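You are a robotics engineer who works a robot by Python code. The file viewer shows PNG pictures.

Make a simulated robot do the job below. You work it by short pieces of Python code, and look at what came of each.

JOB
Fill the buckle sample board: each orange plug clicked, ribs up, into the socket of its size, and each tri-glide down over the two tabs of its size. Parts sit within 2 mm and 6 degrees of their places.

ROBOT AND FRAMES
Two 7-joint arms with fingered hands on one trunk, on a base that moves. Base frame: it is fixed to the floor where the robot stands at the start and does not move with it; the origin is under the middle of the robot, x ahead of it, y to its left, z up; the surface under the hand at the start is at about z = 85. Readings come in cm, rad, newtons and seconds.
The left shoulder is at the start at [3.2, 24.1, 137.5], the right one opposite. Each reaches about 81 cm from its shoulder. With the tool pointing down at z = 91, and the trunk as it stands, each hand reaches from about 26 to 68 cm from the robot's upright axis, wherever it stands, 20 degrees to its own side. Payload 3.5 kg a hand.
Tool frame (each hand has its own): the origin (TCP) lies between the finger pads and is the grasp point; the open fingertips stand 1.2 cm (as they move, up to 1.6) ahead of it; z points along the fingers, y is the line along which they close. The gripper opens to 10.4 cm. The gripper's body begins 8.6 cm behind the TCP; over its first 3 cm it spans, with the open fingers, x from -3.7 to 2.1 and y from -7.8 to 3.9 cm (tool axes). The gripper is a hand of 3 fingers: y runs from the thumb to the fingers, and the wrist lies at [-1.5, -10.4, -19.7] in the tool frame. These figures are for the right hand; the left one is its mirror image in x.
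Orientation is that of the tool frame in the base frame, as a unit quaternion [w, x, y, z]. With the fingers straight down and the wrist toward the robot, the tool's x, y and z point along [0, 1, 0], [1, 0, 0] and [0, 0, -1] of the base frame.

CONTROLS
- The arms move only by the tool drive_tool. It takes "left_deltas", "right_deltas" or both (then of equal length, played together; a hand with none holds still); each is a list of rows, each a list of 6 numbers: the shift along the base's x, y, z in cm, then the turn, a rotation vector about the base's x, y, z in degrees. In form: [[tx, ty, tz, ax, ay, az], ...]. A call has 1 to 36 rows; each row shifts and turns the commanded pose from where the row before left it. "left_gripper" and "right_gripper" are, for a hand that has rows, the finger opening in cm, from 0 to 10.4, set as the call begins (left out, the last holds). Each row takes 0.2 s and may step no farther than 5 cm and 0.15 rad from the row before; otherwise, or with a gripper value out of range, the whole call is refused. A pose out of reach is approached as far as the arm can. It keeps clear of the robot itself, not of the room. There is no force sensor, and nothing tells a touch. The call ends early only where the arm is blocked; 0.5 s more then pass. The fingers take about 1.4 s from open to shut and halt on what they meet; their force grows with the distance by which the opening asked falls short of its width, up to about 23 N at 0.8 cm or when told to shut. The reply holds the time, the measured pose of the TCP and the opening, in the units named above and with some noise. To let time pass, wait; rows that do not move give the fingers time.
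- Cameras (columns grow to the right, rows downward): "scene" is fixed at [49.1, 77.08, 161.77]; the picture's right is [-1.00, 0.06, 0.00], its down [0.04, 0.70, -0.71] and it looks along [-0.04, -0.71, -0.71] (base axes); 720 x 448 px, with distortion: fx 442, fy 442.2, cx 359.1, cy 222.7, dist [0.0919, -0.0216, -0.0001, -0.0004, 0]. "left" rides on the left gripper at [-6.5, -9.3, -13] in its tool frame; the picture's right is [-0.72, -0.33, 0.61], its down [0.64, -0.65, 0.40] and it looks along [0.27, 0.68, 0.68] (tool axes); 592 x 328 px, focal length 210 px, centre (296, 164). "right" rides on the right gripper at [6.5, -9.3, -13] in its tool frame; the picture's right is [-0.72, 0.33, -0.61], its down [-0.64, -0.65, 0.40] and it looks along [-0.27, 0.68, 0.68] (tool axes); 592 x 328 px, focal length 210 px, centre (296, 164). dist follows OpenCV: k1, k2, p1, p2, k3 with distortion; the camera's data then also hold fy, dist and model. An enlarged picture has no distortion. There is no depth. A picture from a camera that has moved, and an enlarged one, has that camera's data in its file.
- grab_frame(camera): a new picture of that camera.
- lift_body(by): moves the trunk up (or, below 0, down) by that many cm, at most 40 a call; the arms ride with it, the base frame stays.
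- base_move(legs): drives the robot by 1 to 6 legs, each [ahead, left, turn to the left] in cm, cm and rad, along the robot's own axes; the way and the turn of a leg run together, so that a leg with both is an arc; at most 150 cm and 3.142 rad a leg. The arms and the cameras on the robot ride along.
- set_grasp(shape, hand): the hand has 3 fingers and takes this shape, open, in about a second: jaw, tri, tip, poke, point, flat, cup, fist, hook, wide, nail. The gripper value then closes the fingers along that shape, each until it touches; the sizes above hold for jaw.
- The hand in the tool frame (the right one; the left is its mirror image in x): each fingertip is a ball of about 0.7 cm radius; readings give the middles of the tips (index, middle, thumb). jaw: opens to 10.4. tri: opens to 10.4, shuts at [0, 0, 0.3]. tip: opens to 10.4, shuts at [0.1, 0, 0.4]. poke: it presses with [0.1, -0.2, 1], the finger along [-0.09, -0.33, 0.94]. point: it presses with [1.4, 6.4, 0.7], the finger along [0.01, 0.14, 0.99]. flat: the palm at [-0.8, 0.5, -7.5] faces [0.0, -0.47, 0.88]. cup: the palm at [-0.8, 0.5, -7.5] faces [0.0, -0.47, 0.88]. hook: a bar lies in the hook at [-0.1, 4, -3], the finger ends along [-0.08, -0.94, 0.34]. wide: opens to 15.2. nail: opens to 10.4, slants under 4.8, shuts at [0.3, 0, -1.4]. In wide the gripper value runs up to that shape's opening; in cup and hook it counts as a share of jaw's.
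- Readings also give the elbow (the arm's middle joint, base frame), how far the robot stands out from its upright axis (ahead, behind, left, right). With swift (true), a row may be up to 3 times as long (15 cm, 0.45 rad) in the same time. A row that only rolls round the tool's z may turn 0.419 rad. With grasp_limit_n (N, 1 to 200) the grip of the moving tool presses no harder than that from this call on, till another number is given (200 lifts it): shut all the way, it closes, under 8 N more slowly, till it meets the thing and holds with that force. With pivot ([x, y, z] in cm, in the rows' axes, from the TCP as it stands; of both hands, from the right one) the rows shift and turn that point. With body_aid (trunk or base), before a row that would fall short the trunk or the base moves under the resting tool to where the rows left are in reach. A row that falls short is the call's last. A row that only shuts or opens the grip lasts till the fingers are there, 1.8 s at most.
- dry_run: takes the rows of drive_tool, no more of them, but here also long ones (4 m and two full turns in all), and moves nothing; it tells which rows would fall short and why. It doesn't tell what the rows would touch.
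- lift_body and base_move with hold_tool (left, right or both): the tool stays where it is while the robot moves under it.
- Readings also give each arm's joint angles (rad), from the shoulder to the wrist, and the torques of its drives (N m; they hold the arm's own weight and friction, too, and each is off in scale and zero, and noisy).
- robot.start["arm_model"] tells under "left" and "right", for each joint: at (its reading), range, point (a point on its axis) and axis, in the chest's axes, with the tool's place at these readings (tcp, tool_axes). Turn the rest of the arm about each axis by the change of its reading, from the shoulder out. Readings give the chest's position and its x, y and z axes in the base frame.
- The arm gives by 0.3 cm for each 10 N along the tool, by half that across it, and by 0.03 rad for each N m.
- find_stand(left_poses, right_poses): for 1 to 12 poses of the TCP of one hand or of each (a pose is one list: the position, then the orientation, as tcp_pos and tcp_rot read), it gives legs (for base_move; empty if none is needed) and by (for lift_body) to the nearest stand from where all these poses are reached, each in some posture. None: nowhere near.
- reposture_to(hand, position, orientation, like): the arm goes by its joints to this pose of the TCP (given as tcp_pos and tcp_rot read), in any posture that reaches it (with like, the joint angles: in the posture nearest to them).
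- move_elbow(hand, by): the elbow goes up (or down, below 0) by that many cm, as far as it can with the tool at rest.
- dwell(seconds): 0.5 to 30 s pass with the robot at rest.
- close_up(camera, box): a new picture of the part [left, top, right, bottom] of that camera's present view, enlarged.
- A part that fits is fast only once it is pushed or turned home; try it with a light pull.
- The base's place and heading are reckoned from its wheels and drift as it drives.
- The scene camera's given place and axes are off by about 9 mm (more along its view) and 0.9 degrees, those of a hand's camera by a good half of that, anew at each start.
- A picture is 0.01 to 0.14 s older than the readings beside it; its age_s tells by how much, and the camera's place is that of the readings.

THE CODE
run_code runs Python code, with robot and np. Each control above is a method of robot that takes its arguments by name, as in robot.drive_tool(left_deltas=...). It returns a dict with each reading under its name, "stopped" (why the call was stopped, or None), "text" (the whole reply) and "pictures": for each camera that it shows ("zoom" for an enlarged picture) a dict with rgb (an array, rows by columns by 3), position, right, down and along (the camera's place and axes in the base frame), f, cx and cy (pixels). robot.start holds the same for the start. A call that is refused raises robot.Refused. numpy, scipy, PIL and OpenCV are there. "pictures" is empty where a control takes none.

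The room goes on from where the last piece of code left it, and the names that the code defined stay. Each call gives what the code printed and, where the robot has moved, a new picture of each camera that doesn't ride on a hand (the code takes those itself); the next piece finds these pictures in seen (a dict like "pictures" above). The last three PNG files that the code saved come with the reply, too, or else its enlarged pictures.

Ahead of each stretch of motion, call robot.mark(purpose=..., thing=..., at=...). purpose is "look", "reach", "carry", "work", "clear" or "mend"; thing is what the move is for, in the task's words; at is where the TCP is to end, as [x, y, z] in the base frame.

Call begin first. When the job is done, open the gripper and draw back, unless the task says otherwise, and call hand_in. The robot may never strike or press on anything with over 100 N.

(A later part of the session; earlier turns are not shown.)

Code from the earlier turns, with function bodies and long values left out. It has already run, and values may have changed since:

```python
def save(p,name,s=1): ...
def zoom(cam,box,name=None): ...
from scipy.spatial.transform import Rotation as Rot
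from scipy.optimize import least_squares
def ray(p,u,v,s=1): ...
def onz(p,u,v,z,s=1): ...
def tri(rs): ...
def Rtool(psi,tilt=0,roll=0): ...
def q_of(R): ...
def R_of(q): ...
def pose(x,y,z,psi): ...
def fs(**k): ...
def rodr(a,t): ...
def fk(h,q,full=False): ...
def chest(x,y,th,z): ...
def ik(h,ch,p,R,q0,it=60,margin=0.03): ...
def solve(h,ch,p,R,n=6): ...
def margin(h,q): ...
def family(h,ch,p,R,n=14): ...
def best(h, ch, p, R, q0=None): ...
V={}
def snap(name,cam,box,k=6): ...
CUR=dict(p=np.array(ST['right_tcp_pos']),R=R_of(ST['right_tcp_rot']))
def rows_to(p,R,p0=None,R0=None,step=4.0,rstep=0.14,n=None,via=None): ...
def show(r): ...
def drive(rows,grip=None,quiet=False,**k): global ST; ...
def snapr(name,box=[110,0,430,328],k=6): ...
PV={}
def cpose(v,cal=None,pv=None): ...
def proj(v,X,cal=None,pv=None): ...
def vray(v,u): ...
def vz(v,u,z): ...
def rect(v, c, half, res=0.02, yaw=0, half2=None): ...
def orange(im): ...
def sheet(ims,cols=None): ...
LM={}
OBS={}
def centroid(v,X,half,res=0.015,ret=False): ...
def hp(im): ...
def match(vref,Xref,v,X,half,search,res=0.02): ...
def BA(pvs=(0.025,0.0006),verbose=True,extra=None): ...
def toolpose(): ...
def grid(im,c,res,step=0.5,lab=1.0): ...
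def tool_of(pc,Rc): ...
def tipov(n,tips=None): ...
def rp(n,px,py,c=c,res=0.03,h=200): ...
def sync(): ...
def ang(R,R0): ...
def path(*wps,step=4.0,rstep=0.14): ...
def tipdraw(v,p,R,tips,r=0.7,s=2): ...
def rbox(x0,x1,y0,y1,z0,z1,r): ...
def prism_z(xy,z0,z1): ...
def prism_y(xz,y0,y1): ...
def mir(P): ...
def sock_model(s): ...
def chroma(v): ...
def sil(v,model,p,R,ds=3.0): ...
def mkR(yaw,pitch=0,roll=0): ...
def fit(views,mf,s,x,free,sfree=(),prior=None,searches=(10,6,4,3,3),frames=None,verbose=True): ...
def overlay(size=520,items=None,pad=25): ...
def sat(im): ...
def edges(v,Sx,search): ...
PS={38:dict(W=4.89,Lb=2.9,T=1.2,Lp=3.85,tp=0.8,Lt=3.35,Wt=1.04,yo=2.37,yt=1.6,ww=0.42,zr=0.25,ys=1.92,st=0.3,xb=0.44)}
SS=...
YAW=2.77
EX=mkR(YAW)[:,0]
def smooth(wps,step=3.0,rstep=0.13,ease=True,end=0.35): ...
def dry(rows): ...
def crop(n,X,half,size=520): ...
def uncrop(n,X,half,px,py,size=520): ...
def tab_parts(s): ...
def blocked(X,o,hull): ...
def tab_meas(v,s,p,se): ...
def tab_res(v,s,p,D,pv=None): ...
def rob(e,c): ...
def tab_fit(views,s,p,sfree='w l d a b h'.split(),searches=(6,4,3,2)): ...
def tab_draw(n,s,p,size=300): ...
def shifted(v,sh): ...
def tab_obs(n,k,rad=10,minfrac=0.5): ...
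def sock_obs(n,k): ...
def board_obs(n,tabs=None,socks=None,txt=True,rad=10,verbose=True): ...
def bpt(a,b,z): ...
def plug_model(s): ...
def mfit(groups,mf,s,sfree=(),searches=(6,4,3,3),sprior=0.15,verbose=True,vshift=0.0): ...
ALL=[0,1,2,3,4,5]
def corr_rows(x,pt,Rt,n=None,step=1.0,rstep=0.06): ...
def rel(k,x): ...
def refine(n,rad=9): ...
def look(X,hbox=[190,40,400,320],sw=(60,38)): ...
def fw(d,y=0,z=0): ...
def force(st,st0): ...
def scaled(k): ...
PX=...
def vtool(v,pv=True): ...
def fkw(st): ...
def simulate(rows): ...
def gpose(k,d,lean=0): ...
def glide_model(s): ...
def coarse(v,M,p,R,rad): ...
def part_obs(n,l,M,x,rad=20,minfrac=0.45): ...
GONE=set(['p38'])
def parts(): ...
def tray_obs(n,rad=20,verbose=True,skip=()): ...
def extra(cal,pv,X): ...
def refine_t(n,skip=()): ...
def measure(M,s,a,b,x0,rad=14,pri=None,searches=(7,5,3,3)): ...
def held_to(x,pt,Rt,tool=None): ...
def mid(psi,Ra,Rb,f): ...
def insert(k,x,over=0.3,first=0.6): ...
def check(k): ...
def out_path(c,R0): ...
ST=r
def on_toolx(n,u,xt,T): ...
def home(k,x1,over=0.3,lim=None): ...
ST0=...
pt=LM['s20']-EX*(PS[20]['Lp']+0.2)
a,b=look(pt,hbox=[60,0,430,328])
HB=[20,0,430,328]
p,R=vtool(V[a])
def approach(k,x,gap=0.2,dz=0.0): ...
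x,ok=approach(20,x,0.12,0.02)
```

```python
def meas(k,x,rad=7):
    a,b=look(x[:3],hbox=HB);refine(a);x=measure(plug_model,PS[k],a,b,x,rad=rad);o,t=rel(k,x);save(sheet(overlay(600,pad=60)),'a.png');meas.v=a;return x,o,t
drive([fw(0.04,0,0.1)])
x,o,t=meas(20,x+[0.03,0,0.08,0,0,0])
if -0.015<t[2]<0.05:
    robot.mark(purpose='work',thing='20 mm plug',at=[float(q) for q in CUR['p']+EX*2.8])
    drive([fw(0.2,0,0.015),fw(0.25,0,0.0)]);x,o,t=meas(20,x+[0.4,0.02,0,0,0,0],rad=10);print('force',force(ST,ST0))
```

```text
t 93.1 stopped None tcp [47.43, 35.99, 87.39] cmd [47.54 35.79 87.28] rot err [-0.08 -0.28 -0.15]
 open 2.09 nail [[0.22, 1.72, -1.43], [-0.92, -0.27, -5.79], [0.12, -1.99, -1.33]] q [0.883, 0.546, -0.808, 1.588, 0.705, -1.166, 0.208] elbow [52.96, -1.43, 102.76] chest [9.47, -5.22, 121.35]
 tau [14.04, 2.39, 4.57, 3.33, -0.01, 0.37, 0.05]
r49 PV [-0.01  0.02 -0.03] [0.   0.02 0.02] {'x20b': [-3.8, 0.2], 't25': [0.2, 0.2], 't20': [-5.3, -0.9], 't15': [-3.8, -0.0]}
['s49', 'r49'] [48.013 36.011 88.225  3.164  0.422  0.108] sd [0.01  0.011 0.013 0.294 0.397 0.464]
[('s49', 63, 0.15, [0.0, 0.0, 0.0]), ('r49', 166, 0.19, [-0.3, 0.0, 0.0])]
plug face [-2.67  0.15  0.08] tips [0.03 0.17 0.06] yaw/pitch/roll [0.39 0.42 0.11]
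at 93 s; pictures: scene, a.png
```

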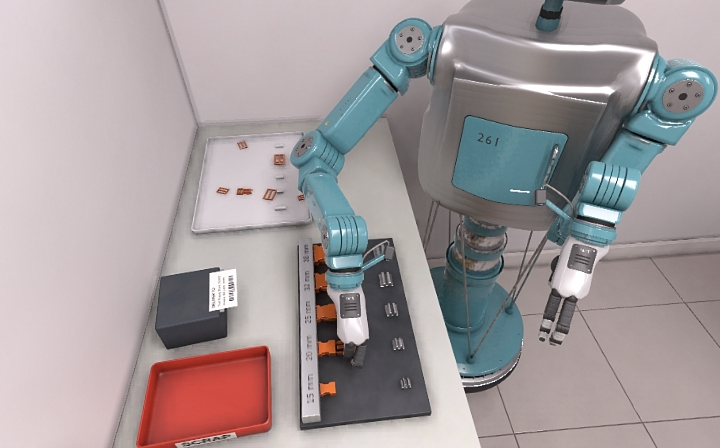

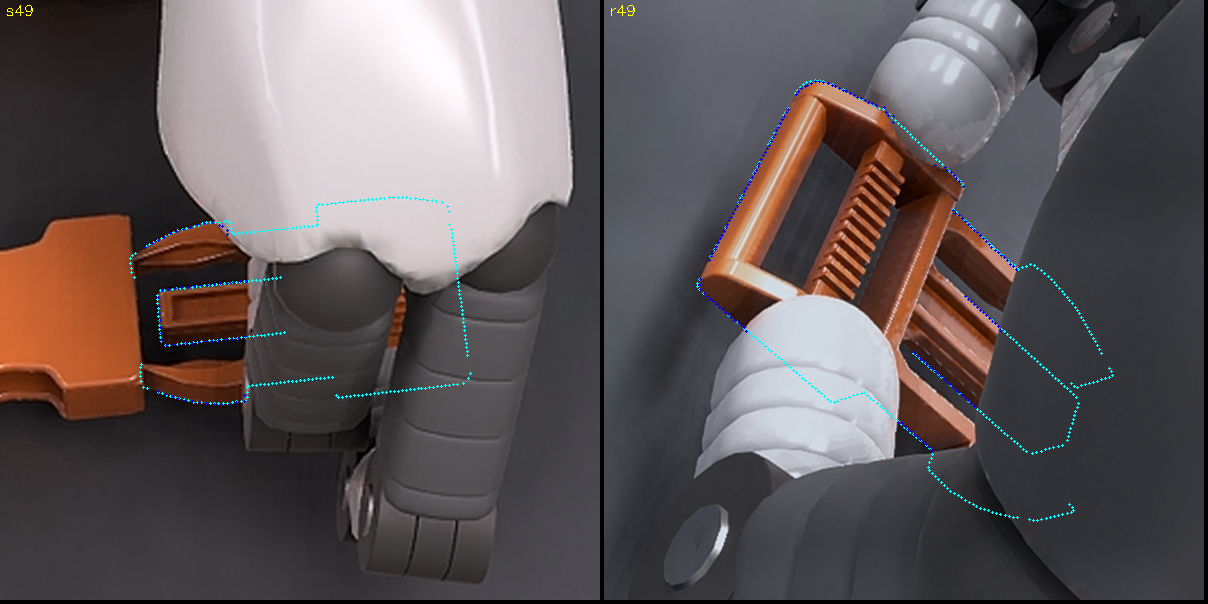

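```python
snap('sB1','scene',[285,228,440,440],6)
SEAT={}
def seat_obs(n,rad=12):
    for k,(dx) in SEAT.items():
        l='q%d'%k;LM[l]=LM['s%d'%k]+EX*dx;M=plug_model(PS[k]);M=[(P,t if i<3 else None) for i,(P,t) in enumerate(M)]+[(P+[-dx,0,0],None) for P,_ in sock_model(SS[k])]
        o=part_obs(n,l,M,np.r_[LM[l],YAW,0,0],rad,minfrac=0.4);OBS.pop((n,l),None)
        if o is not None: OBS[n,l]=np.r_[o[0],1.5]
def solve_pv(n):
    ls=[k[1] for k in OBS if k[0]==n and k[1] in LM]
    if not ls: return None
    X=np.array([LM[l] for l in ls]);U=np.array([OBS[n,l] for l in ls]);best=None
    E=lambda e:(proj(V[n],X,pv={n:e})-U[:,:2])/U[:,2:]
    for drop in [None]+list(range(len(ls))):
        w=np.ones(len(ls));
        if drop is not None: w[drop]=0
        e0=least_squares(lambda e:np.r_[(E(e)*w[:,None]).ravel(),e[:3]/0.06,e[3:]/0.001],np.zeros(6),x_scale=[.06]*3+[.001]*3).x
        s=least_squares(lambda e:np.r_[rob(np.linalg.norm(E(e),axis=1),1.5),e[:3]/0.06,e[3:]/0.001],e0,x_scale=[.06]*3+[.001]*3)
        if best is None or s.cost<best.cost: best=s
    PV[n]=best.x;return {l:np.round(r,1).tolist() for l,r in zip(ls,proj(V[n],X)-U[:,:2])}
def refine(n,rad=9):
    PV.pop(n,None);board_obs(n,rad=rad,verbose=False,socks=[k for k in SS if k not in SEAT]);seat_obs(n);solve_pv(n)
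    board_obs(n,rad=4,verbose=False,socks=[k for k in SS if k not in SEAT]);seat_obs(n,5);res=solve_pv(n)
    print(n,'PV',PV.get(n,np.zeros(6))[:3],res)
SEAT.update({38:-0.08,32:-0.125,25:-0.065})
for i in(45,46,47,48,49):
    a,b='r%d'%i,'s%d'%i;refine(a)
    x0={45:[47.775,35.847,88.148,2.9,-.2,.3],46:[47.99,35.71,88.0,3.1,1.5,1.7],47:[47.54,35.675,88.17,2.8,1.6,1.5],48:[47.85,35.92,88.1,3.2,.45,.1],49:[47.98,35.95,88.18,3.2,.45,.1]}[i]
    xs,_=mfit([[[b,a],x0,ALL]],plug_model,PS[20],searches=(7,5,3,3),vshift=0.2,verbose=False);x=xs[0];rel(20,x)
```

```text
r45 PV [-0.03  0.02 -0.03] {'x20a': [0.1, -0.8], 'x20b': [0.2, -0.7], 't15': [-0.5, 0.5], 'q25': [0.5, 0.8]}
plug face [-2.92 -0.01 -0.01] tips [-0.22 -0.    0.  ] yaw/pitch/roll [ 0.19 -0.19  0.31]
r46 PV [-0.06 -0.06 -0.03] {'x20b': [0.4, -0.2], 't15': [-0.1, 0.1], 'q25': [-0.8, 0.2]}
plug face [-2.71 -0.15 -0.14] tips [-0.01 -0.14 -0.21] yaw/pitch/roll [0.35 1.48 1.78]
r47 PV [0.02 0.05 0.  ] {'x20b': [1.0, -0.5], 't15': [0.0, 0.2], 'q25': [-1.0, -0.2]}
plug face [-3.15 -0.17  0.02] tips [-0.46 -0.17 -0.06] yaw/pitch/roll [0.06 1.61 1.47]
r48 PV [ 0.01  0.02 -0.11] {'x20b': [-0.2, -0.3], 't15': [0.3, 0.2], 'q25': [-1.0, 0.2]}
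plug face [-2.83  0.06 -0.05] tips [-0.14  0.08 -0.08] yaw/pitch/roll [0.42 0.46 0.12]
r49 PV [-0.05 -0.01 -0.06] {'x20b': [0.1, -0.5], 't15': [0.0, 0.1], 'q25': [-0.8, 0.4]}
plug face [-2.7   0.13  0.03] tips [-0.    0.14  0.02] yaw/pitch/roll [0.22 0.2  0.01]
at 93 s; pictures: 1288_zoom.png, 1289_zoom.png, 1290_zoom.png
```

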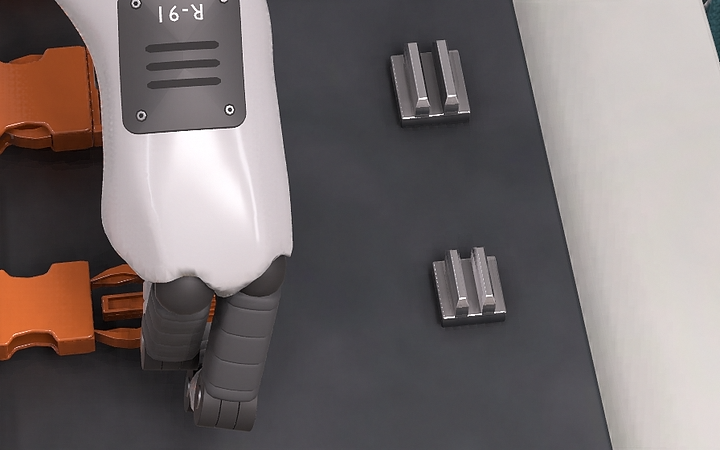

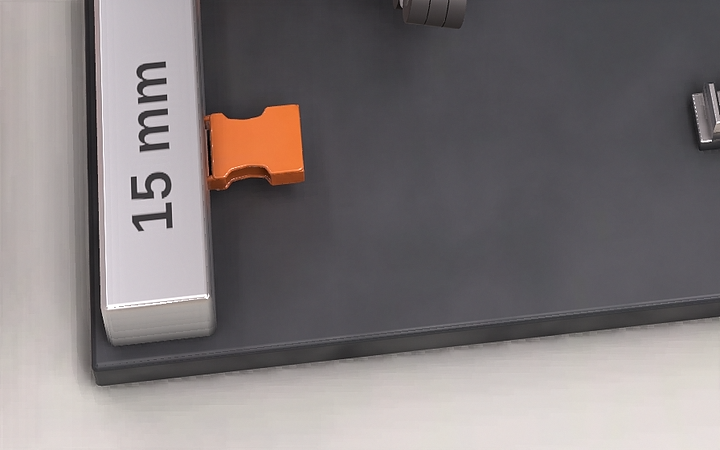

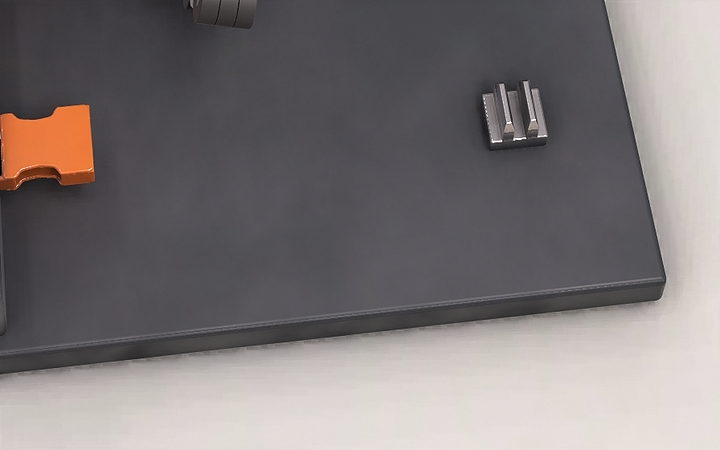

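```python
robot.mark(purpose='work',thing='20 mm plug',at=[float(q) for q in CUR['p']+EX*2.7])
drive([fw(0.15,-0.02,0.0),fw(0.2,-0.03,0.0)]);x,o,t=meas(20,x+[0.3,-0.03,0,0,0,0],rad=10);print('force',force(ST,ST0))
```

```text
t 93.8 stopped None tcp [47.76, 36.0, 87.34] cmd [47.9  35.76 87.28] rot err [-0.08 -0.28 -0.15]
 open 2.09 nail [[0.22, 1.72, -1.43], [-0.92, -0.27, -5.79], [0.12, -1.99, -1.33]] q [0.881, 0.553, -0.805, 1.587, 0.712, -1.162, 0.201] elbow [53.11, -1.77, 102.86] chest [9.47, -5.21, 121.34]
 tau [13.08, 3.47, 4.53, 3.89, 0.0, 0.51, 0.06]
r50 PV [0.03 0.04 0.01] {'x20b': [0.1, -0.3], 't20': [0.1, -0.5], 't15': [0.2, 1.0], 'q25': [-0.5, 0.6]}
['s50', 'r50'] [48.327 35.896 88.193  3.011  0.323  0.085] sd [0.01  0.012 0.014 0.305 0.416 0.474]
[('s50', 48, 0.13, [0.2, -0.0, -0.0]), ('r50', 165, 0.2, [-0.2, -0.0, -0.0])]
plug face [-2.36  0.02  0.05] tips [0.34 0.03 0.03] yaw/pitch/roll [0.24 0.32 0.08]
force [-0.06 -1.17  0.63]
at 94 s; pictures: scene, a.png
```

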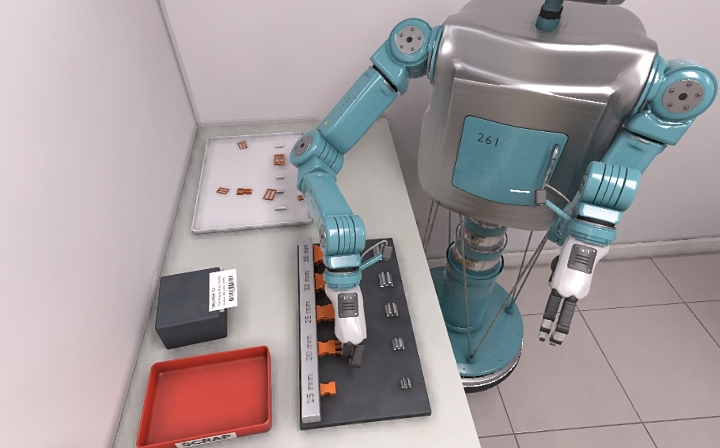

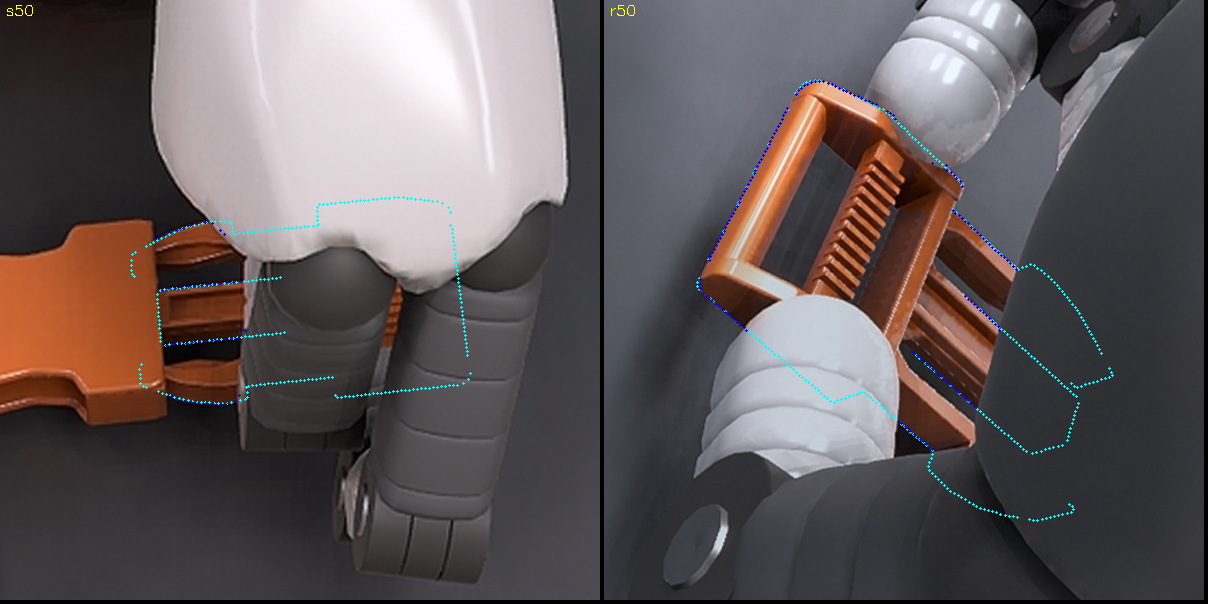

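```python
def check(k):
    x2=np.r_[LM['s%d'%k]-EX*0.08,YAW,0,0];a,b=look(x2[:3],hbox=HB);refine(a)
    xs,_=mfit([[[b,a],x2,ALL,{1:0.05,2:0.05,3:1,4:1,5:1}]],plug_model,PS[k],searches=(20,14,10,6,4,3),vshift=0.2);rel(k,xs[0]);save(sheet(overlay(750,pad=50)),'b.png');check.v=a;return xs[0]
x2=home(20,x,lim=8,over=0.35)
```

```text
plug face [-2.36  0.02  0.05] tips [0.34 0.03 0.03] yaw/pitch/roll [0.24 0.32 0.08]
t 95.2 stopped None tcp [50.15, 36.19, 87.31] cmd [50.53 35.87 87.26] rot err [-0.06  0.    0.31]
 open 2.13 nail [[0.22, 1.72, -1.43], [-0.92, -0.27, -5.79], [0.22, -2.04, -1.54]] q [0.894, 0.578, -0.785, 1.529, 0.768, -1.131, 0.129] elbow [53.82, -1.86, 103.63] chest [9.44, -5.19, 121.34]
 tau [15.06, 6.9, 5.81, 2.04, -0.81, 0.22, -0.08]
force [ 4.85 -2.7   2.51]
r51 PV [ 0.06 -0.01 -0.16] {'x25a': [-0.6, -0.3], 't20': [1.1, -0.2], 't15': [-0.5, 0.2], 's20': [9.9, 7.7], 'q25': [-0.5, 1.3]}
['s51', 'r51'] [50.644 35.995 88.14   2.678  0.236  0.826] sd [0.011 0.016 0.015 0.322 0.723 0.537]
[('s51', 18, 0.21, [0.2, -0.0, 0.0]), ('r51', 99, 0.15, [0.3, -0.0, -0.0])]
plug face [-0.04  0.   -0.01] tips [ 2.65 -0.   -0.02] yaw/pitch/roll [-0.09  0.24  0.83]
at 95 s; pictures: scene, b.png
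```

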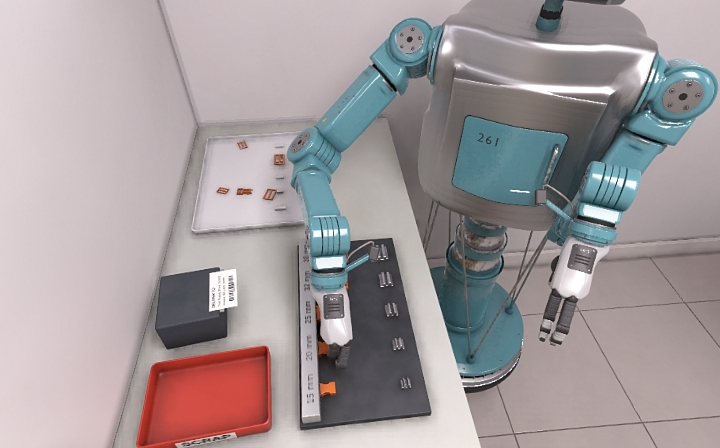

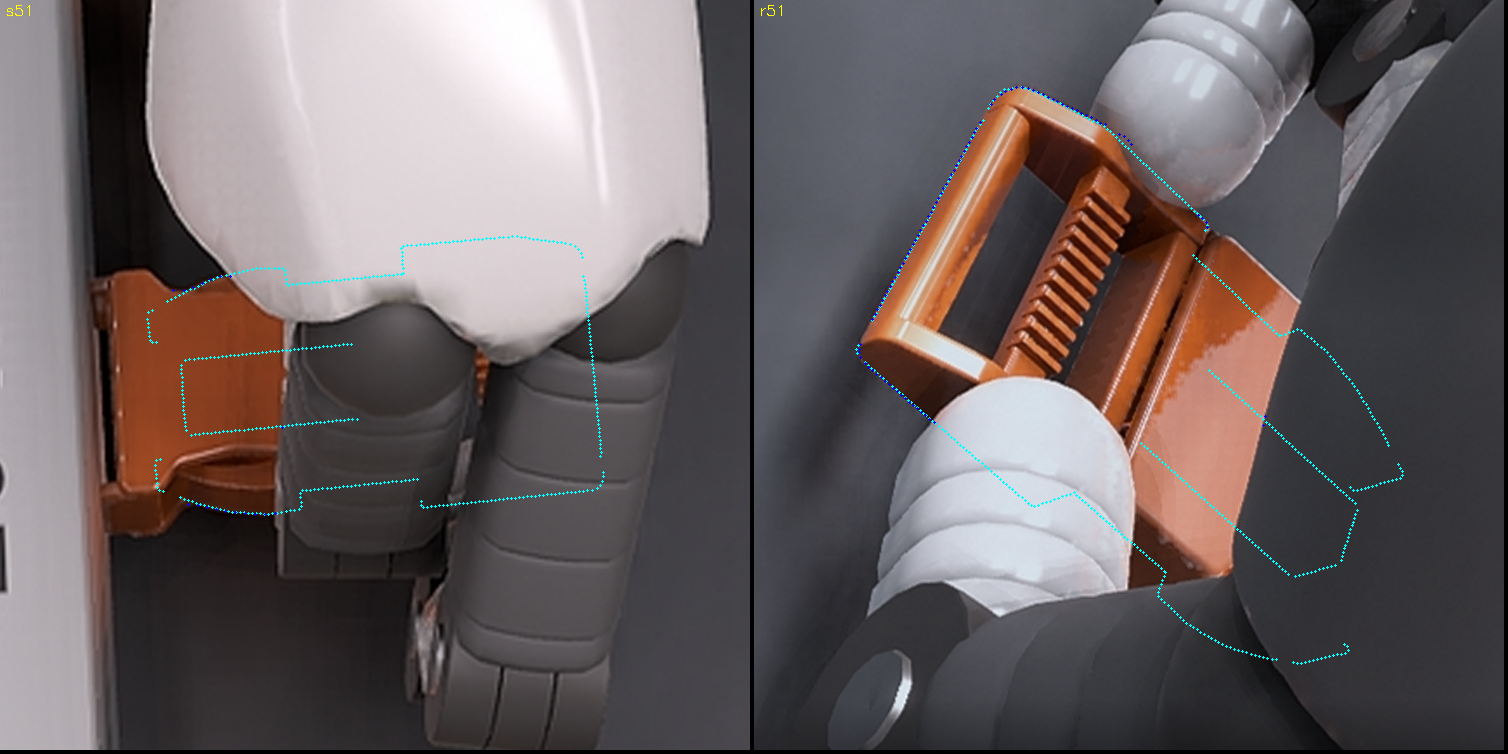

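```python
SEAT[20]=-0.05
drive([fw(-0.35),fw(-0.35)]);print('force',force(ST,ST0));SEAT.pop(20);x2=check(20);SEAT[20]=-0.05
g,Rg=gpose(15,0.8,0);print(g)
CUR['p'],CUR['R']=vtool(V[check.v]);c=CUR['p'].copy()
def p15rows(): return smooth([(c+[0,0.1,1.6],CUR['R'],1.5),(c+[1.5,-1.5,4.2],Rtool(86),2.5),([62,14,91.8],Rtool(25),3.8),([71,-3,91],Rtool(-45),3.8),([g[0]-0.2,g[1]+0.5,88.8],Rtool(-87),3.0),([g[0],g[1],87.2],Rg,1.8)],rstep=0.145)
rows=p15rows();simulate(rows+[[0,0,-2.6,0,0,0]]);dry(rows+[[0,0,-2.6,0,0,0]])
```

```text
t 95.9 stopped None tcp [50.02, 36.01, 87.39] cmd [49.83 35.84 87.26] rot err [ 0.07 -0.22 -0.14]
 open 2.16 nail [[0.18, 1.84, -1.37], [-0.92, -0.27, -5.79], [0.05, -1.88, -1.48]] q [0.897, 0.581, -0.805, 1.532, 0.759, -1.122, 0.148] elbow [54.13, -1.89, 104.11] chest [9.45, -5.2, 121.5]
 tau [11.61, 1.93, 3.3, 4.08, 0.48, 0.15, 0.15]
force [-2.45 -2.27 -1.19]
r52 PV [ 0.03 -0.05  0.05] {'x25a': [0.2, -0.3], 't20': [0.3, -0.1], 't15': [-0.8, -0.1], 's20': [10.2, 7.1], 'q25': [-0.2, 1.5]}
['s52', 'r52'] [50.639 35.981 88.129  2.802  0.124  0.589] sd [0.011 0.015 0.015 0.32  0.65  0.526]
[('s52', 23, 0.18, [0.2, -0.0, 0.0]), ('r52', 96, 0.14, [0.3, -0.0, -0.0])]
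plug face [-0.05 -0.01 -0.02] tips [ 2.65 -0.01 -0.02] yaw/pitch/roll [0.03 0.12 0.59]
[ 74.36 -11.27  85.6 ]
sim elbow end [ 58.74 -23.86 111.18] min y -24.7 min z 104.3 q [ 0.05  1.25 -0.14  1.51  0.98 -1.94  2.68] True
26 rows: every row is in reach
at 96 s; pictures: scene, b.png
```

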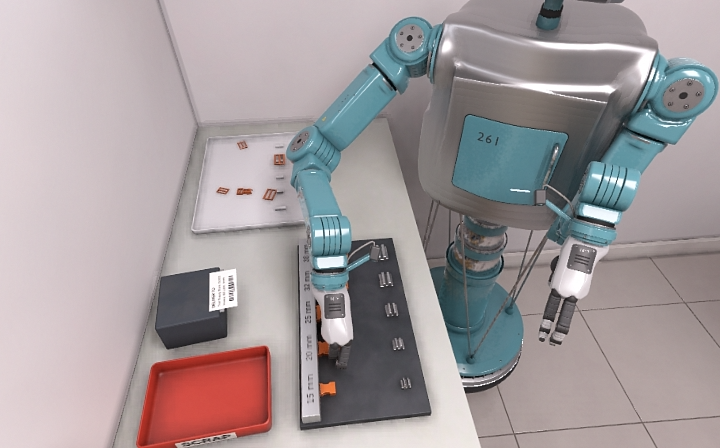

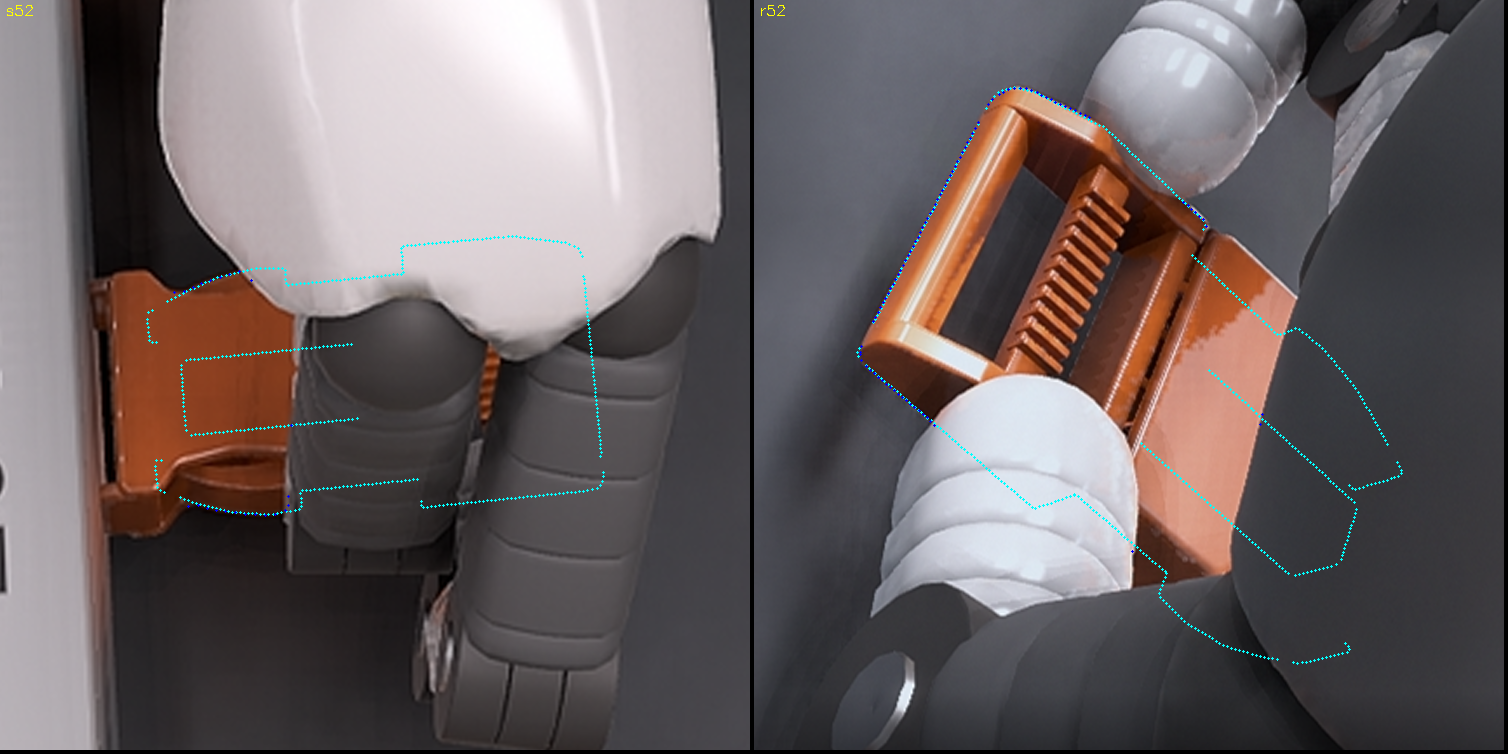

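```python
robot.mark(purpose='clear',thing='20 mm plug',at=[float(q) for q in c+[1.5,-1.5,4.2]])
drive([fw(0.2,0.1,0.1),[0]*6],grip=3.0,quiet=True);CUR['p']=c+[-0.05,0.0,0]
rows=p15rows()
robot.mark(purpose='reach',thing='15 mm plug',at=[float(g[0]),float(g[1]),84.6])
drive(rows)
a,b=look(g,hbox=[0,0,430,328]);save(V[a],'a.png',0.5);save(V[b],'b.png',1.5);print(toolpose()[0])
```

```text
t 102.3 stopped None tcp [74.25, -11.15, 87.33] cmd [ 74.36 -11.27  87.2 ] rot err [ 0.23 -0.    0.28]
 open 2.91 nail [[0.24, 2.15, -1.22], [-0.91, -0.23, -4.72], [0.19, -2.29, -1.4]] q [0.044, 1.365, -0.18, 1.562, 1.114, -1.913, 2.733] elbow [59.36, -24.29, 114.43] chest [9.39, -5.31, 121.73]
 tau [5.43, 14.61, 4.66, 0.54, -0.29, -0.49, 0.09]
[ 74.2  -11.15  87.25]
at 102 s; pictures: scene, a.png, b.png
```

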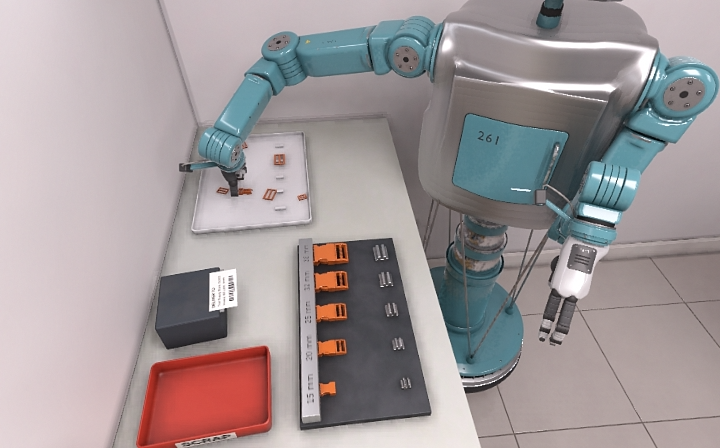

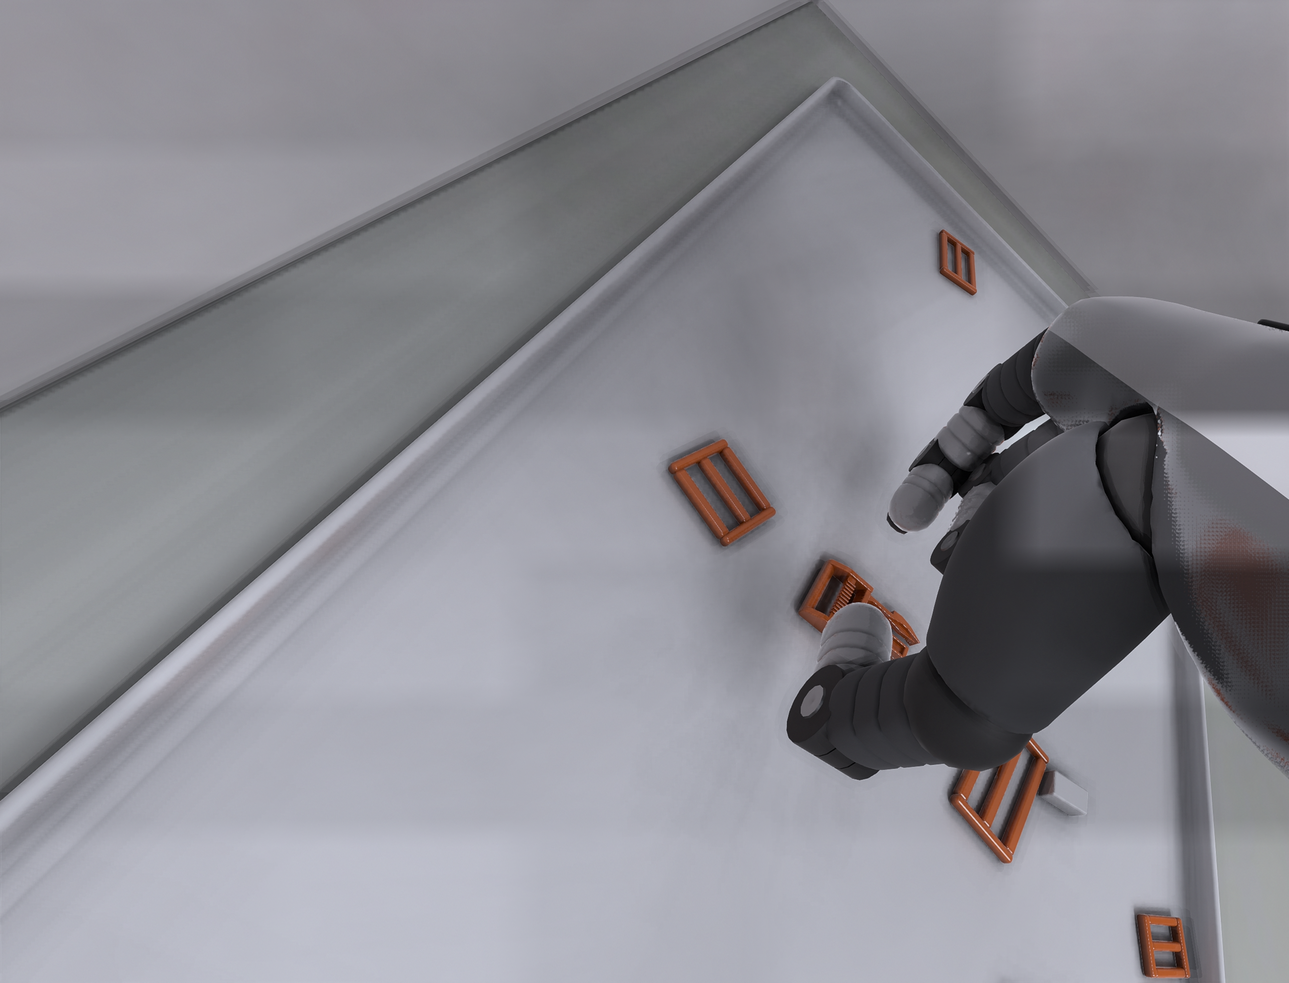

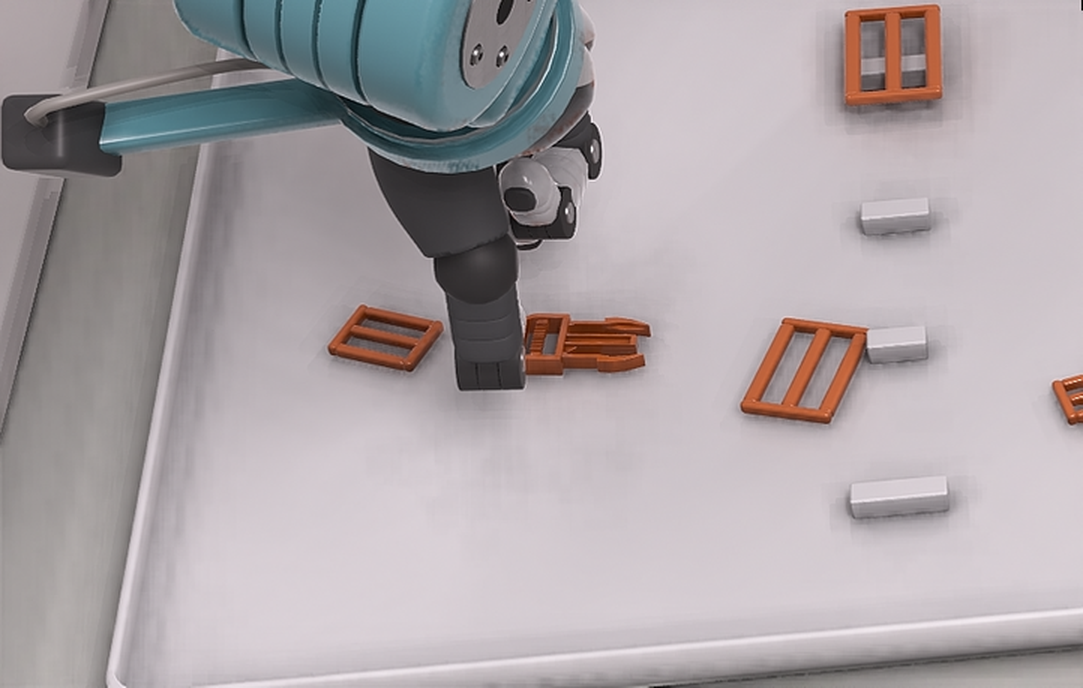

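```python
def refine_t(n,skip=()):
    PV.pop(n,None);tray_obs(n,rad=20,verbose=False,skip=skip);print(n,'res',solve_pv(n),'PV',PV.get(n,np.zeros(6))[:3])
refine_t(a)
g,Rg=gpose(15,0.78,0);CUR['p'],CUR['R']=vtool(V[a]);tg=g-Rg@np.array([0.25,-0.03,0]);tg[2]=84.72;ST1=ST;print(CUR['p'],tg)
drive(smooth([([tg[0],tg[1],86.0],Rg,1.3),(tg,Rg,0.6)]));print(toolpose()[0],'force',force(ST,ST1))
a,b=look(g,hbox=[150,60,420,320]);refine_t(a);p,R=vtool(V[a]);print(p,'plug in tool',R.T@(g-p))
save(sheet([tipdraw(V[b],p,R,ST['right_fingertips'],s=3)[300:1000,700:1450],tipdraw(V[a],p,R,ST['right_fingertips'],s=1)[440:1140,490:1190]]),'a.png')
```

```text
r53 res {'p15': [0.2, 0.0], 'gD': [-0.0, -0.1], 'gA': [0.2, 0.1], 'gC': [-0.6, -1.1], 'gE': [-1.7, 0.5]} PV [ 0.19 -0.05 -0.07]
[ 74.42 -11.2   87.18] [ 74.09 -11.29  84.72]
t 103.4 stopped None tcp [73.88, -11.22, 84.89] cmd [ 74.09 -11.29  84.72] rot err [-0.   -0.   -0.18]
 open 2.91 nail [[0.24, 2.15, -1.22], [-0.91, -0.23, -4.72], [0.19, -2.29, -1.4]] q [0.072, 1.306, -0.22, 1.532, 1.059, -1.897, 2.735] elbow [59.03, -24.05, 112.94] chest [9.4, -5.32, 121.73]
 tau [6.19, 14.44, 4.44, 0.65, -0.34, -0.49, 0.11]
[ 73.94 -11.14  84.95] force [0.07 0.23 0.2 ]
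r54 res {'p15': [0.0, -0.3], 'gD': [0.4, 0.3], 'gA': [1.3, 0.6], 'gC': [-0.6, -0.6], 'gE': [-1.7, 0.1]} PV [ 0.11 -0.03 -0.03]
[ 74.06 -11.17  84.91] plug in tool [ 0.28  0.09 -0.68]
at 103 s; pictures: scene, a.png
```

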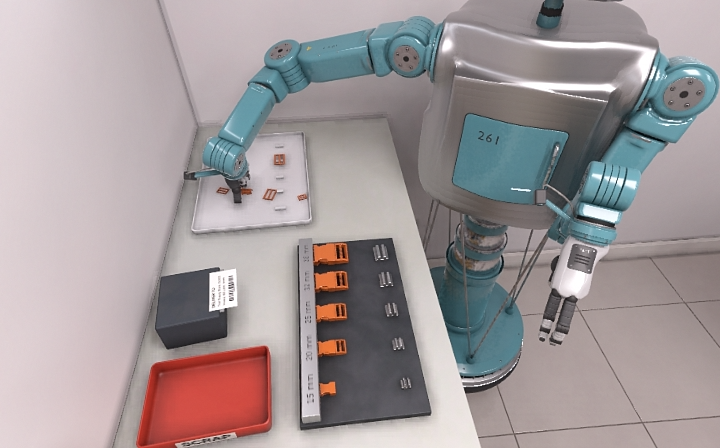

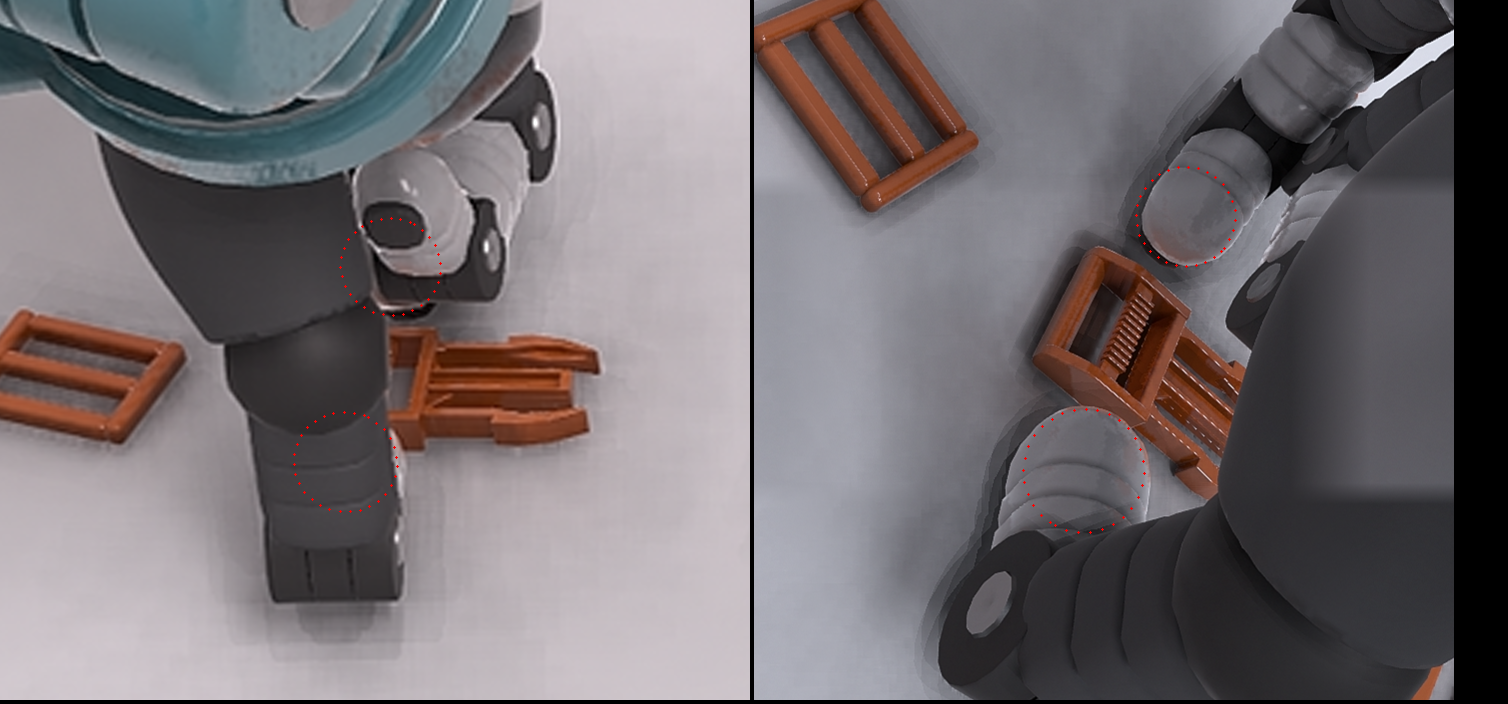

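```python
drive([[0,-0.08,-0.24,0,0,0]]);print('force',force(ST,ST1))
drive([[0]*6]*1,grip=0,grasp_limit_n=5)
robot.mark(purpose='carry',thing='15 mm plug',at=[47.5,43.4,87.2]);GONE.add('p15')
drive([[0,0,0.8,0,0,0]]*2)
a,b=look(g,hbox=[100,40,420,320]);refine_t(a)
x=measure(plug_model,PS[15],a,b,PX[15]+[0,0,1.5,0,0,0]);save(sheet(overlay(700,pad=70)),'b.png');p,R=vtool(V[a]);print(R.T@(x[:3]-p))
```

```text
t 104.0 stopped None tcp [73.94, -11.25, 84.78] cmd [ 74.09 -11.37  84.48] rot err [-0.   -0.   -0.18]
 open 2.94 nail [[0.26, 2.21, -1.38], [-0.91, -0.23, -4.72], [0.19, -2.29, -1.4]] q [0.072, 1.304, -0.222, 1.524, 1.054, -1.89, 2.728] elbow [59.03, -24.05, 112.94] chest [9.39, -5.31, 121.73]
 tau [6.22, 14.01, 4.25, 0.47, -0.34, -0.42, 0.04]
force [ 0.23  0.14 -0.73]
t 105.1 stopped None tcp [73.96, -11.25, 84.77] cmd [ 74.09 -11.37  84.48] rot err [-0.   -0.11 -0.18]
 open 1.65 nail [[0.33, 1.37, -1.36], [-0.89, -0.3, -4.91], [0.22, -1.7, -1.48]] q [0.072, 1.304, -0.222, 1.524, 1.054, -1.89, 2.73] elbow [59.03, -24.05, 112.94] chest [9.4, -5.31, 121.73]
 tau [6.2, 13.85, 4.38, 0.67, -0.28, -0.54, 0.08]
t 106.0 stopped None tcp [73.9, -11.19, 86.26] cmd [ 74.09 -11.37  86.08] rot err [-0.   -0.11 -0.18]
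 open 1.47 nail [[0.33, 1.37, -1.36], [-0.87, -0.23, -5.59], [0.3, -1.6, -1.47]] q [0.042, 1.342, -0.188, 1.559, 1.094, -1.904, 2.745] elbow [59.67, -24.15, 113.93] chest [9.4, -5.31, 121.73]
 tau [5.41, 14.87, 4.85, 0.95, -0.19, -0.48, 0.13]
r55 res {'gD': [0.6, -0.0], 'gA': [-0.0, 0.2], 'gC': [-0.6, -2.0], 'gE': [-1.0, 0.5]} PV [ 0.11 -0.03  0.  ]
['s55', 'r55'] [ 73.491 -11.102  86.973 178.211  -1.223   6.487] sd [0.014 0.026 0.032 0.597 0.768 0.972]
[('s55', 51, 0.22, [0.2, -0.0, 0.1]), ('r55', 146, 0.15, [0.5, 0.0, -0.0])]
[-0.6  -0.11 -0.8 ]
at 106 s; pictures: scene, b.png
```

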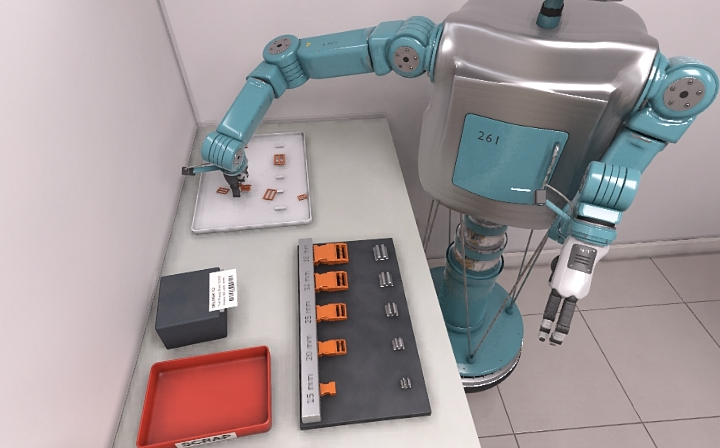

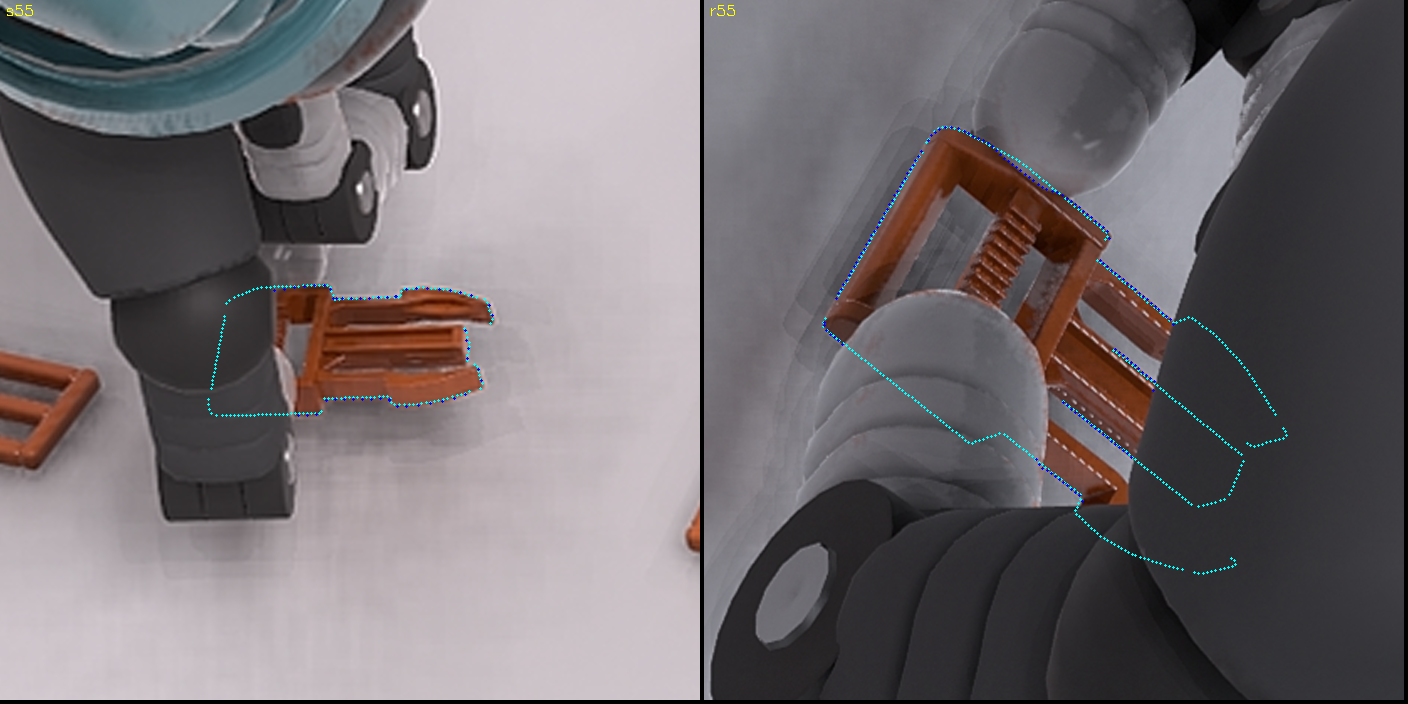

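```python
k=15;T=vtool(V[a]);CUR['p'],CUR['R']=T;xh=np.r_[T[1].T@(x[:3]-T[0])];Rh=T[1].T@mkR(*x[3:])
def pose_from(T,xh,Rh): return np.r_[T[0]+T[1]@xh,Rot.from_matrix(T[1]@Rh).as_euler('ZYX',degrees=True)]
c=CUR['p'].copy()
rows=smooth([(c+[-1,1,0.8],Rtool(-75),1.5),([67,-1,88.2],Rtool(5),2.5)],rstep=0.135);simulate(rows)
if dry(rows):
    drive(rows);a,b=look([67,-1,89],hbox=[60,0,430,328]);refine_t(a);T=vtool(V[a])
    x=measure(plug_model,PS[15],a,b,pose_from(T,xh,Rh));save(sheet(overlay(700,pad=70)),'b.png');print(T[1].T@(x[:3]-T[0]),xh,ang(T[1].T@mkR(*x[3:]),Rh))
```

```text
sim elbow end [ 60.33 -21.13 129.28] min y -24.8 min z 115.1 q [-0.21  1.92 -0.48  2.26  0.54 -1.06  2.31] True
13 rows: every row is in reach
t 109.0 stopped None tcp [66.68, -1.07, 88.22] cmd [67.  -1.  88.2] rot err [-0.15 -0.17  0.11]
 open 1.47 nail [[0.33, 1.37, -1.36], [-0.87, -0.23, -5.59], [0.3, -1.6, -1.47]] q [-0.176, 1.904, -0.497, 2.278, 0.546, -1.089, 2.295] elbow [60.37, -21.41, 128.6] chest [9.3, -5.4, 121.51]
 tau [5.28, 10.99, 3.36, 0.2, -0.3, -0.5, 0.05]
r56 res {'gD': [-0.1, -0.0]} PV [-0.    0.01 -0.01]
['s56', 'r56'] [ 66.677  -1.597  89.054 -86.067  -2.235   6.652] sd [0.016 0.01  0.02  0.429 0.625 0.905]
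[('s56', 72, 0.27, [0.2, 0.1, 0.1]), ('r56', 145, 0.17, [0.3, 0.0, -0.0])]
[-0.56 -0.16 -0.87] [-0.6  -0.11 -0.8 ] [ 0.09 -0.71  0.39]
at 109 s; pictures: scene, b.png
```

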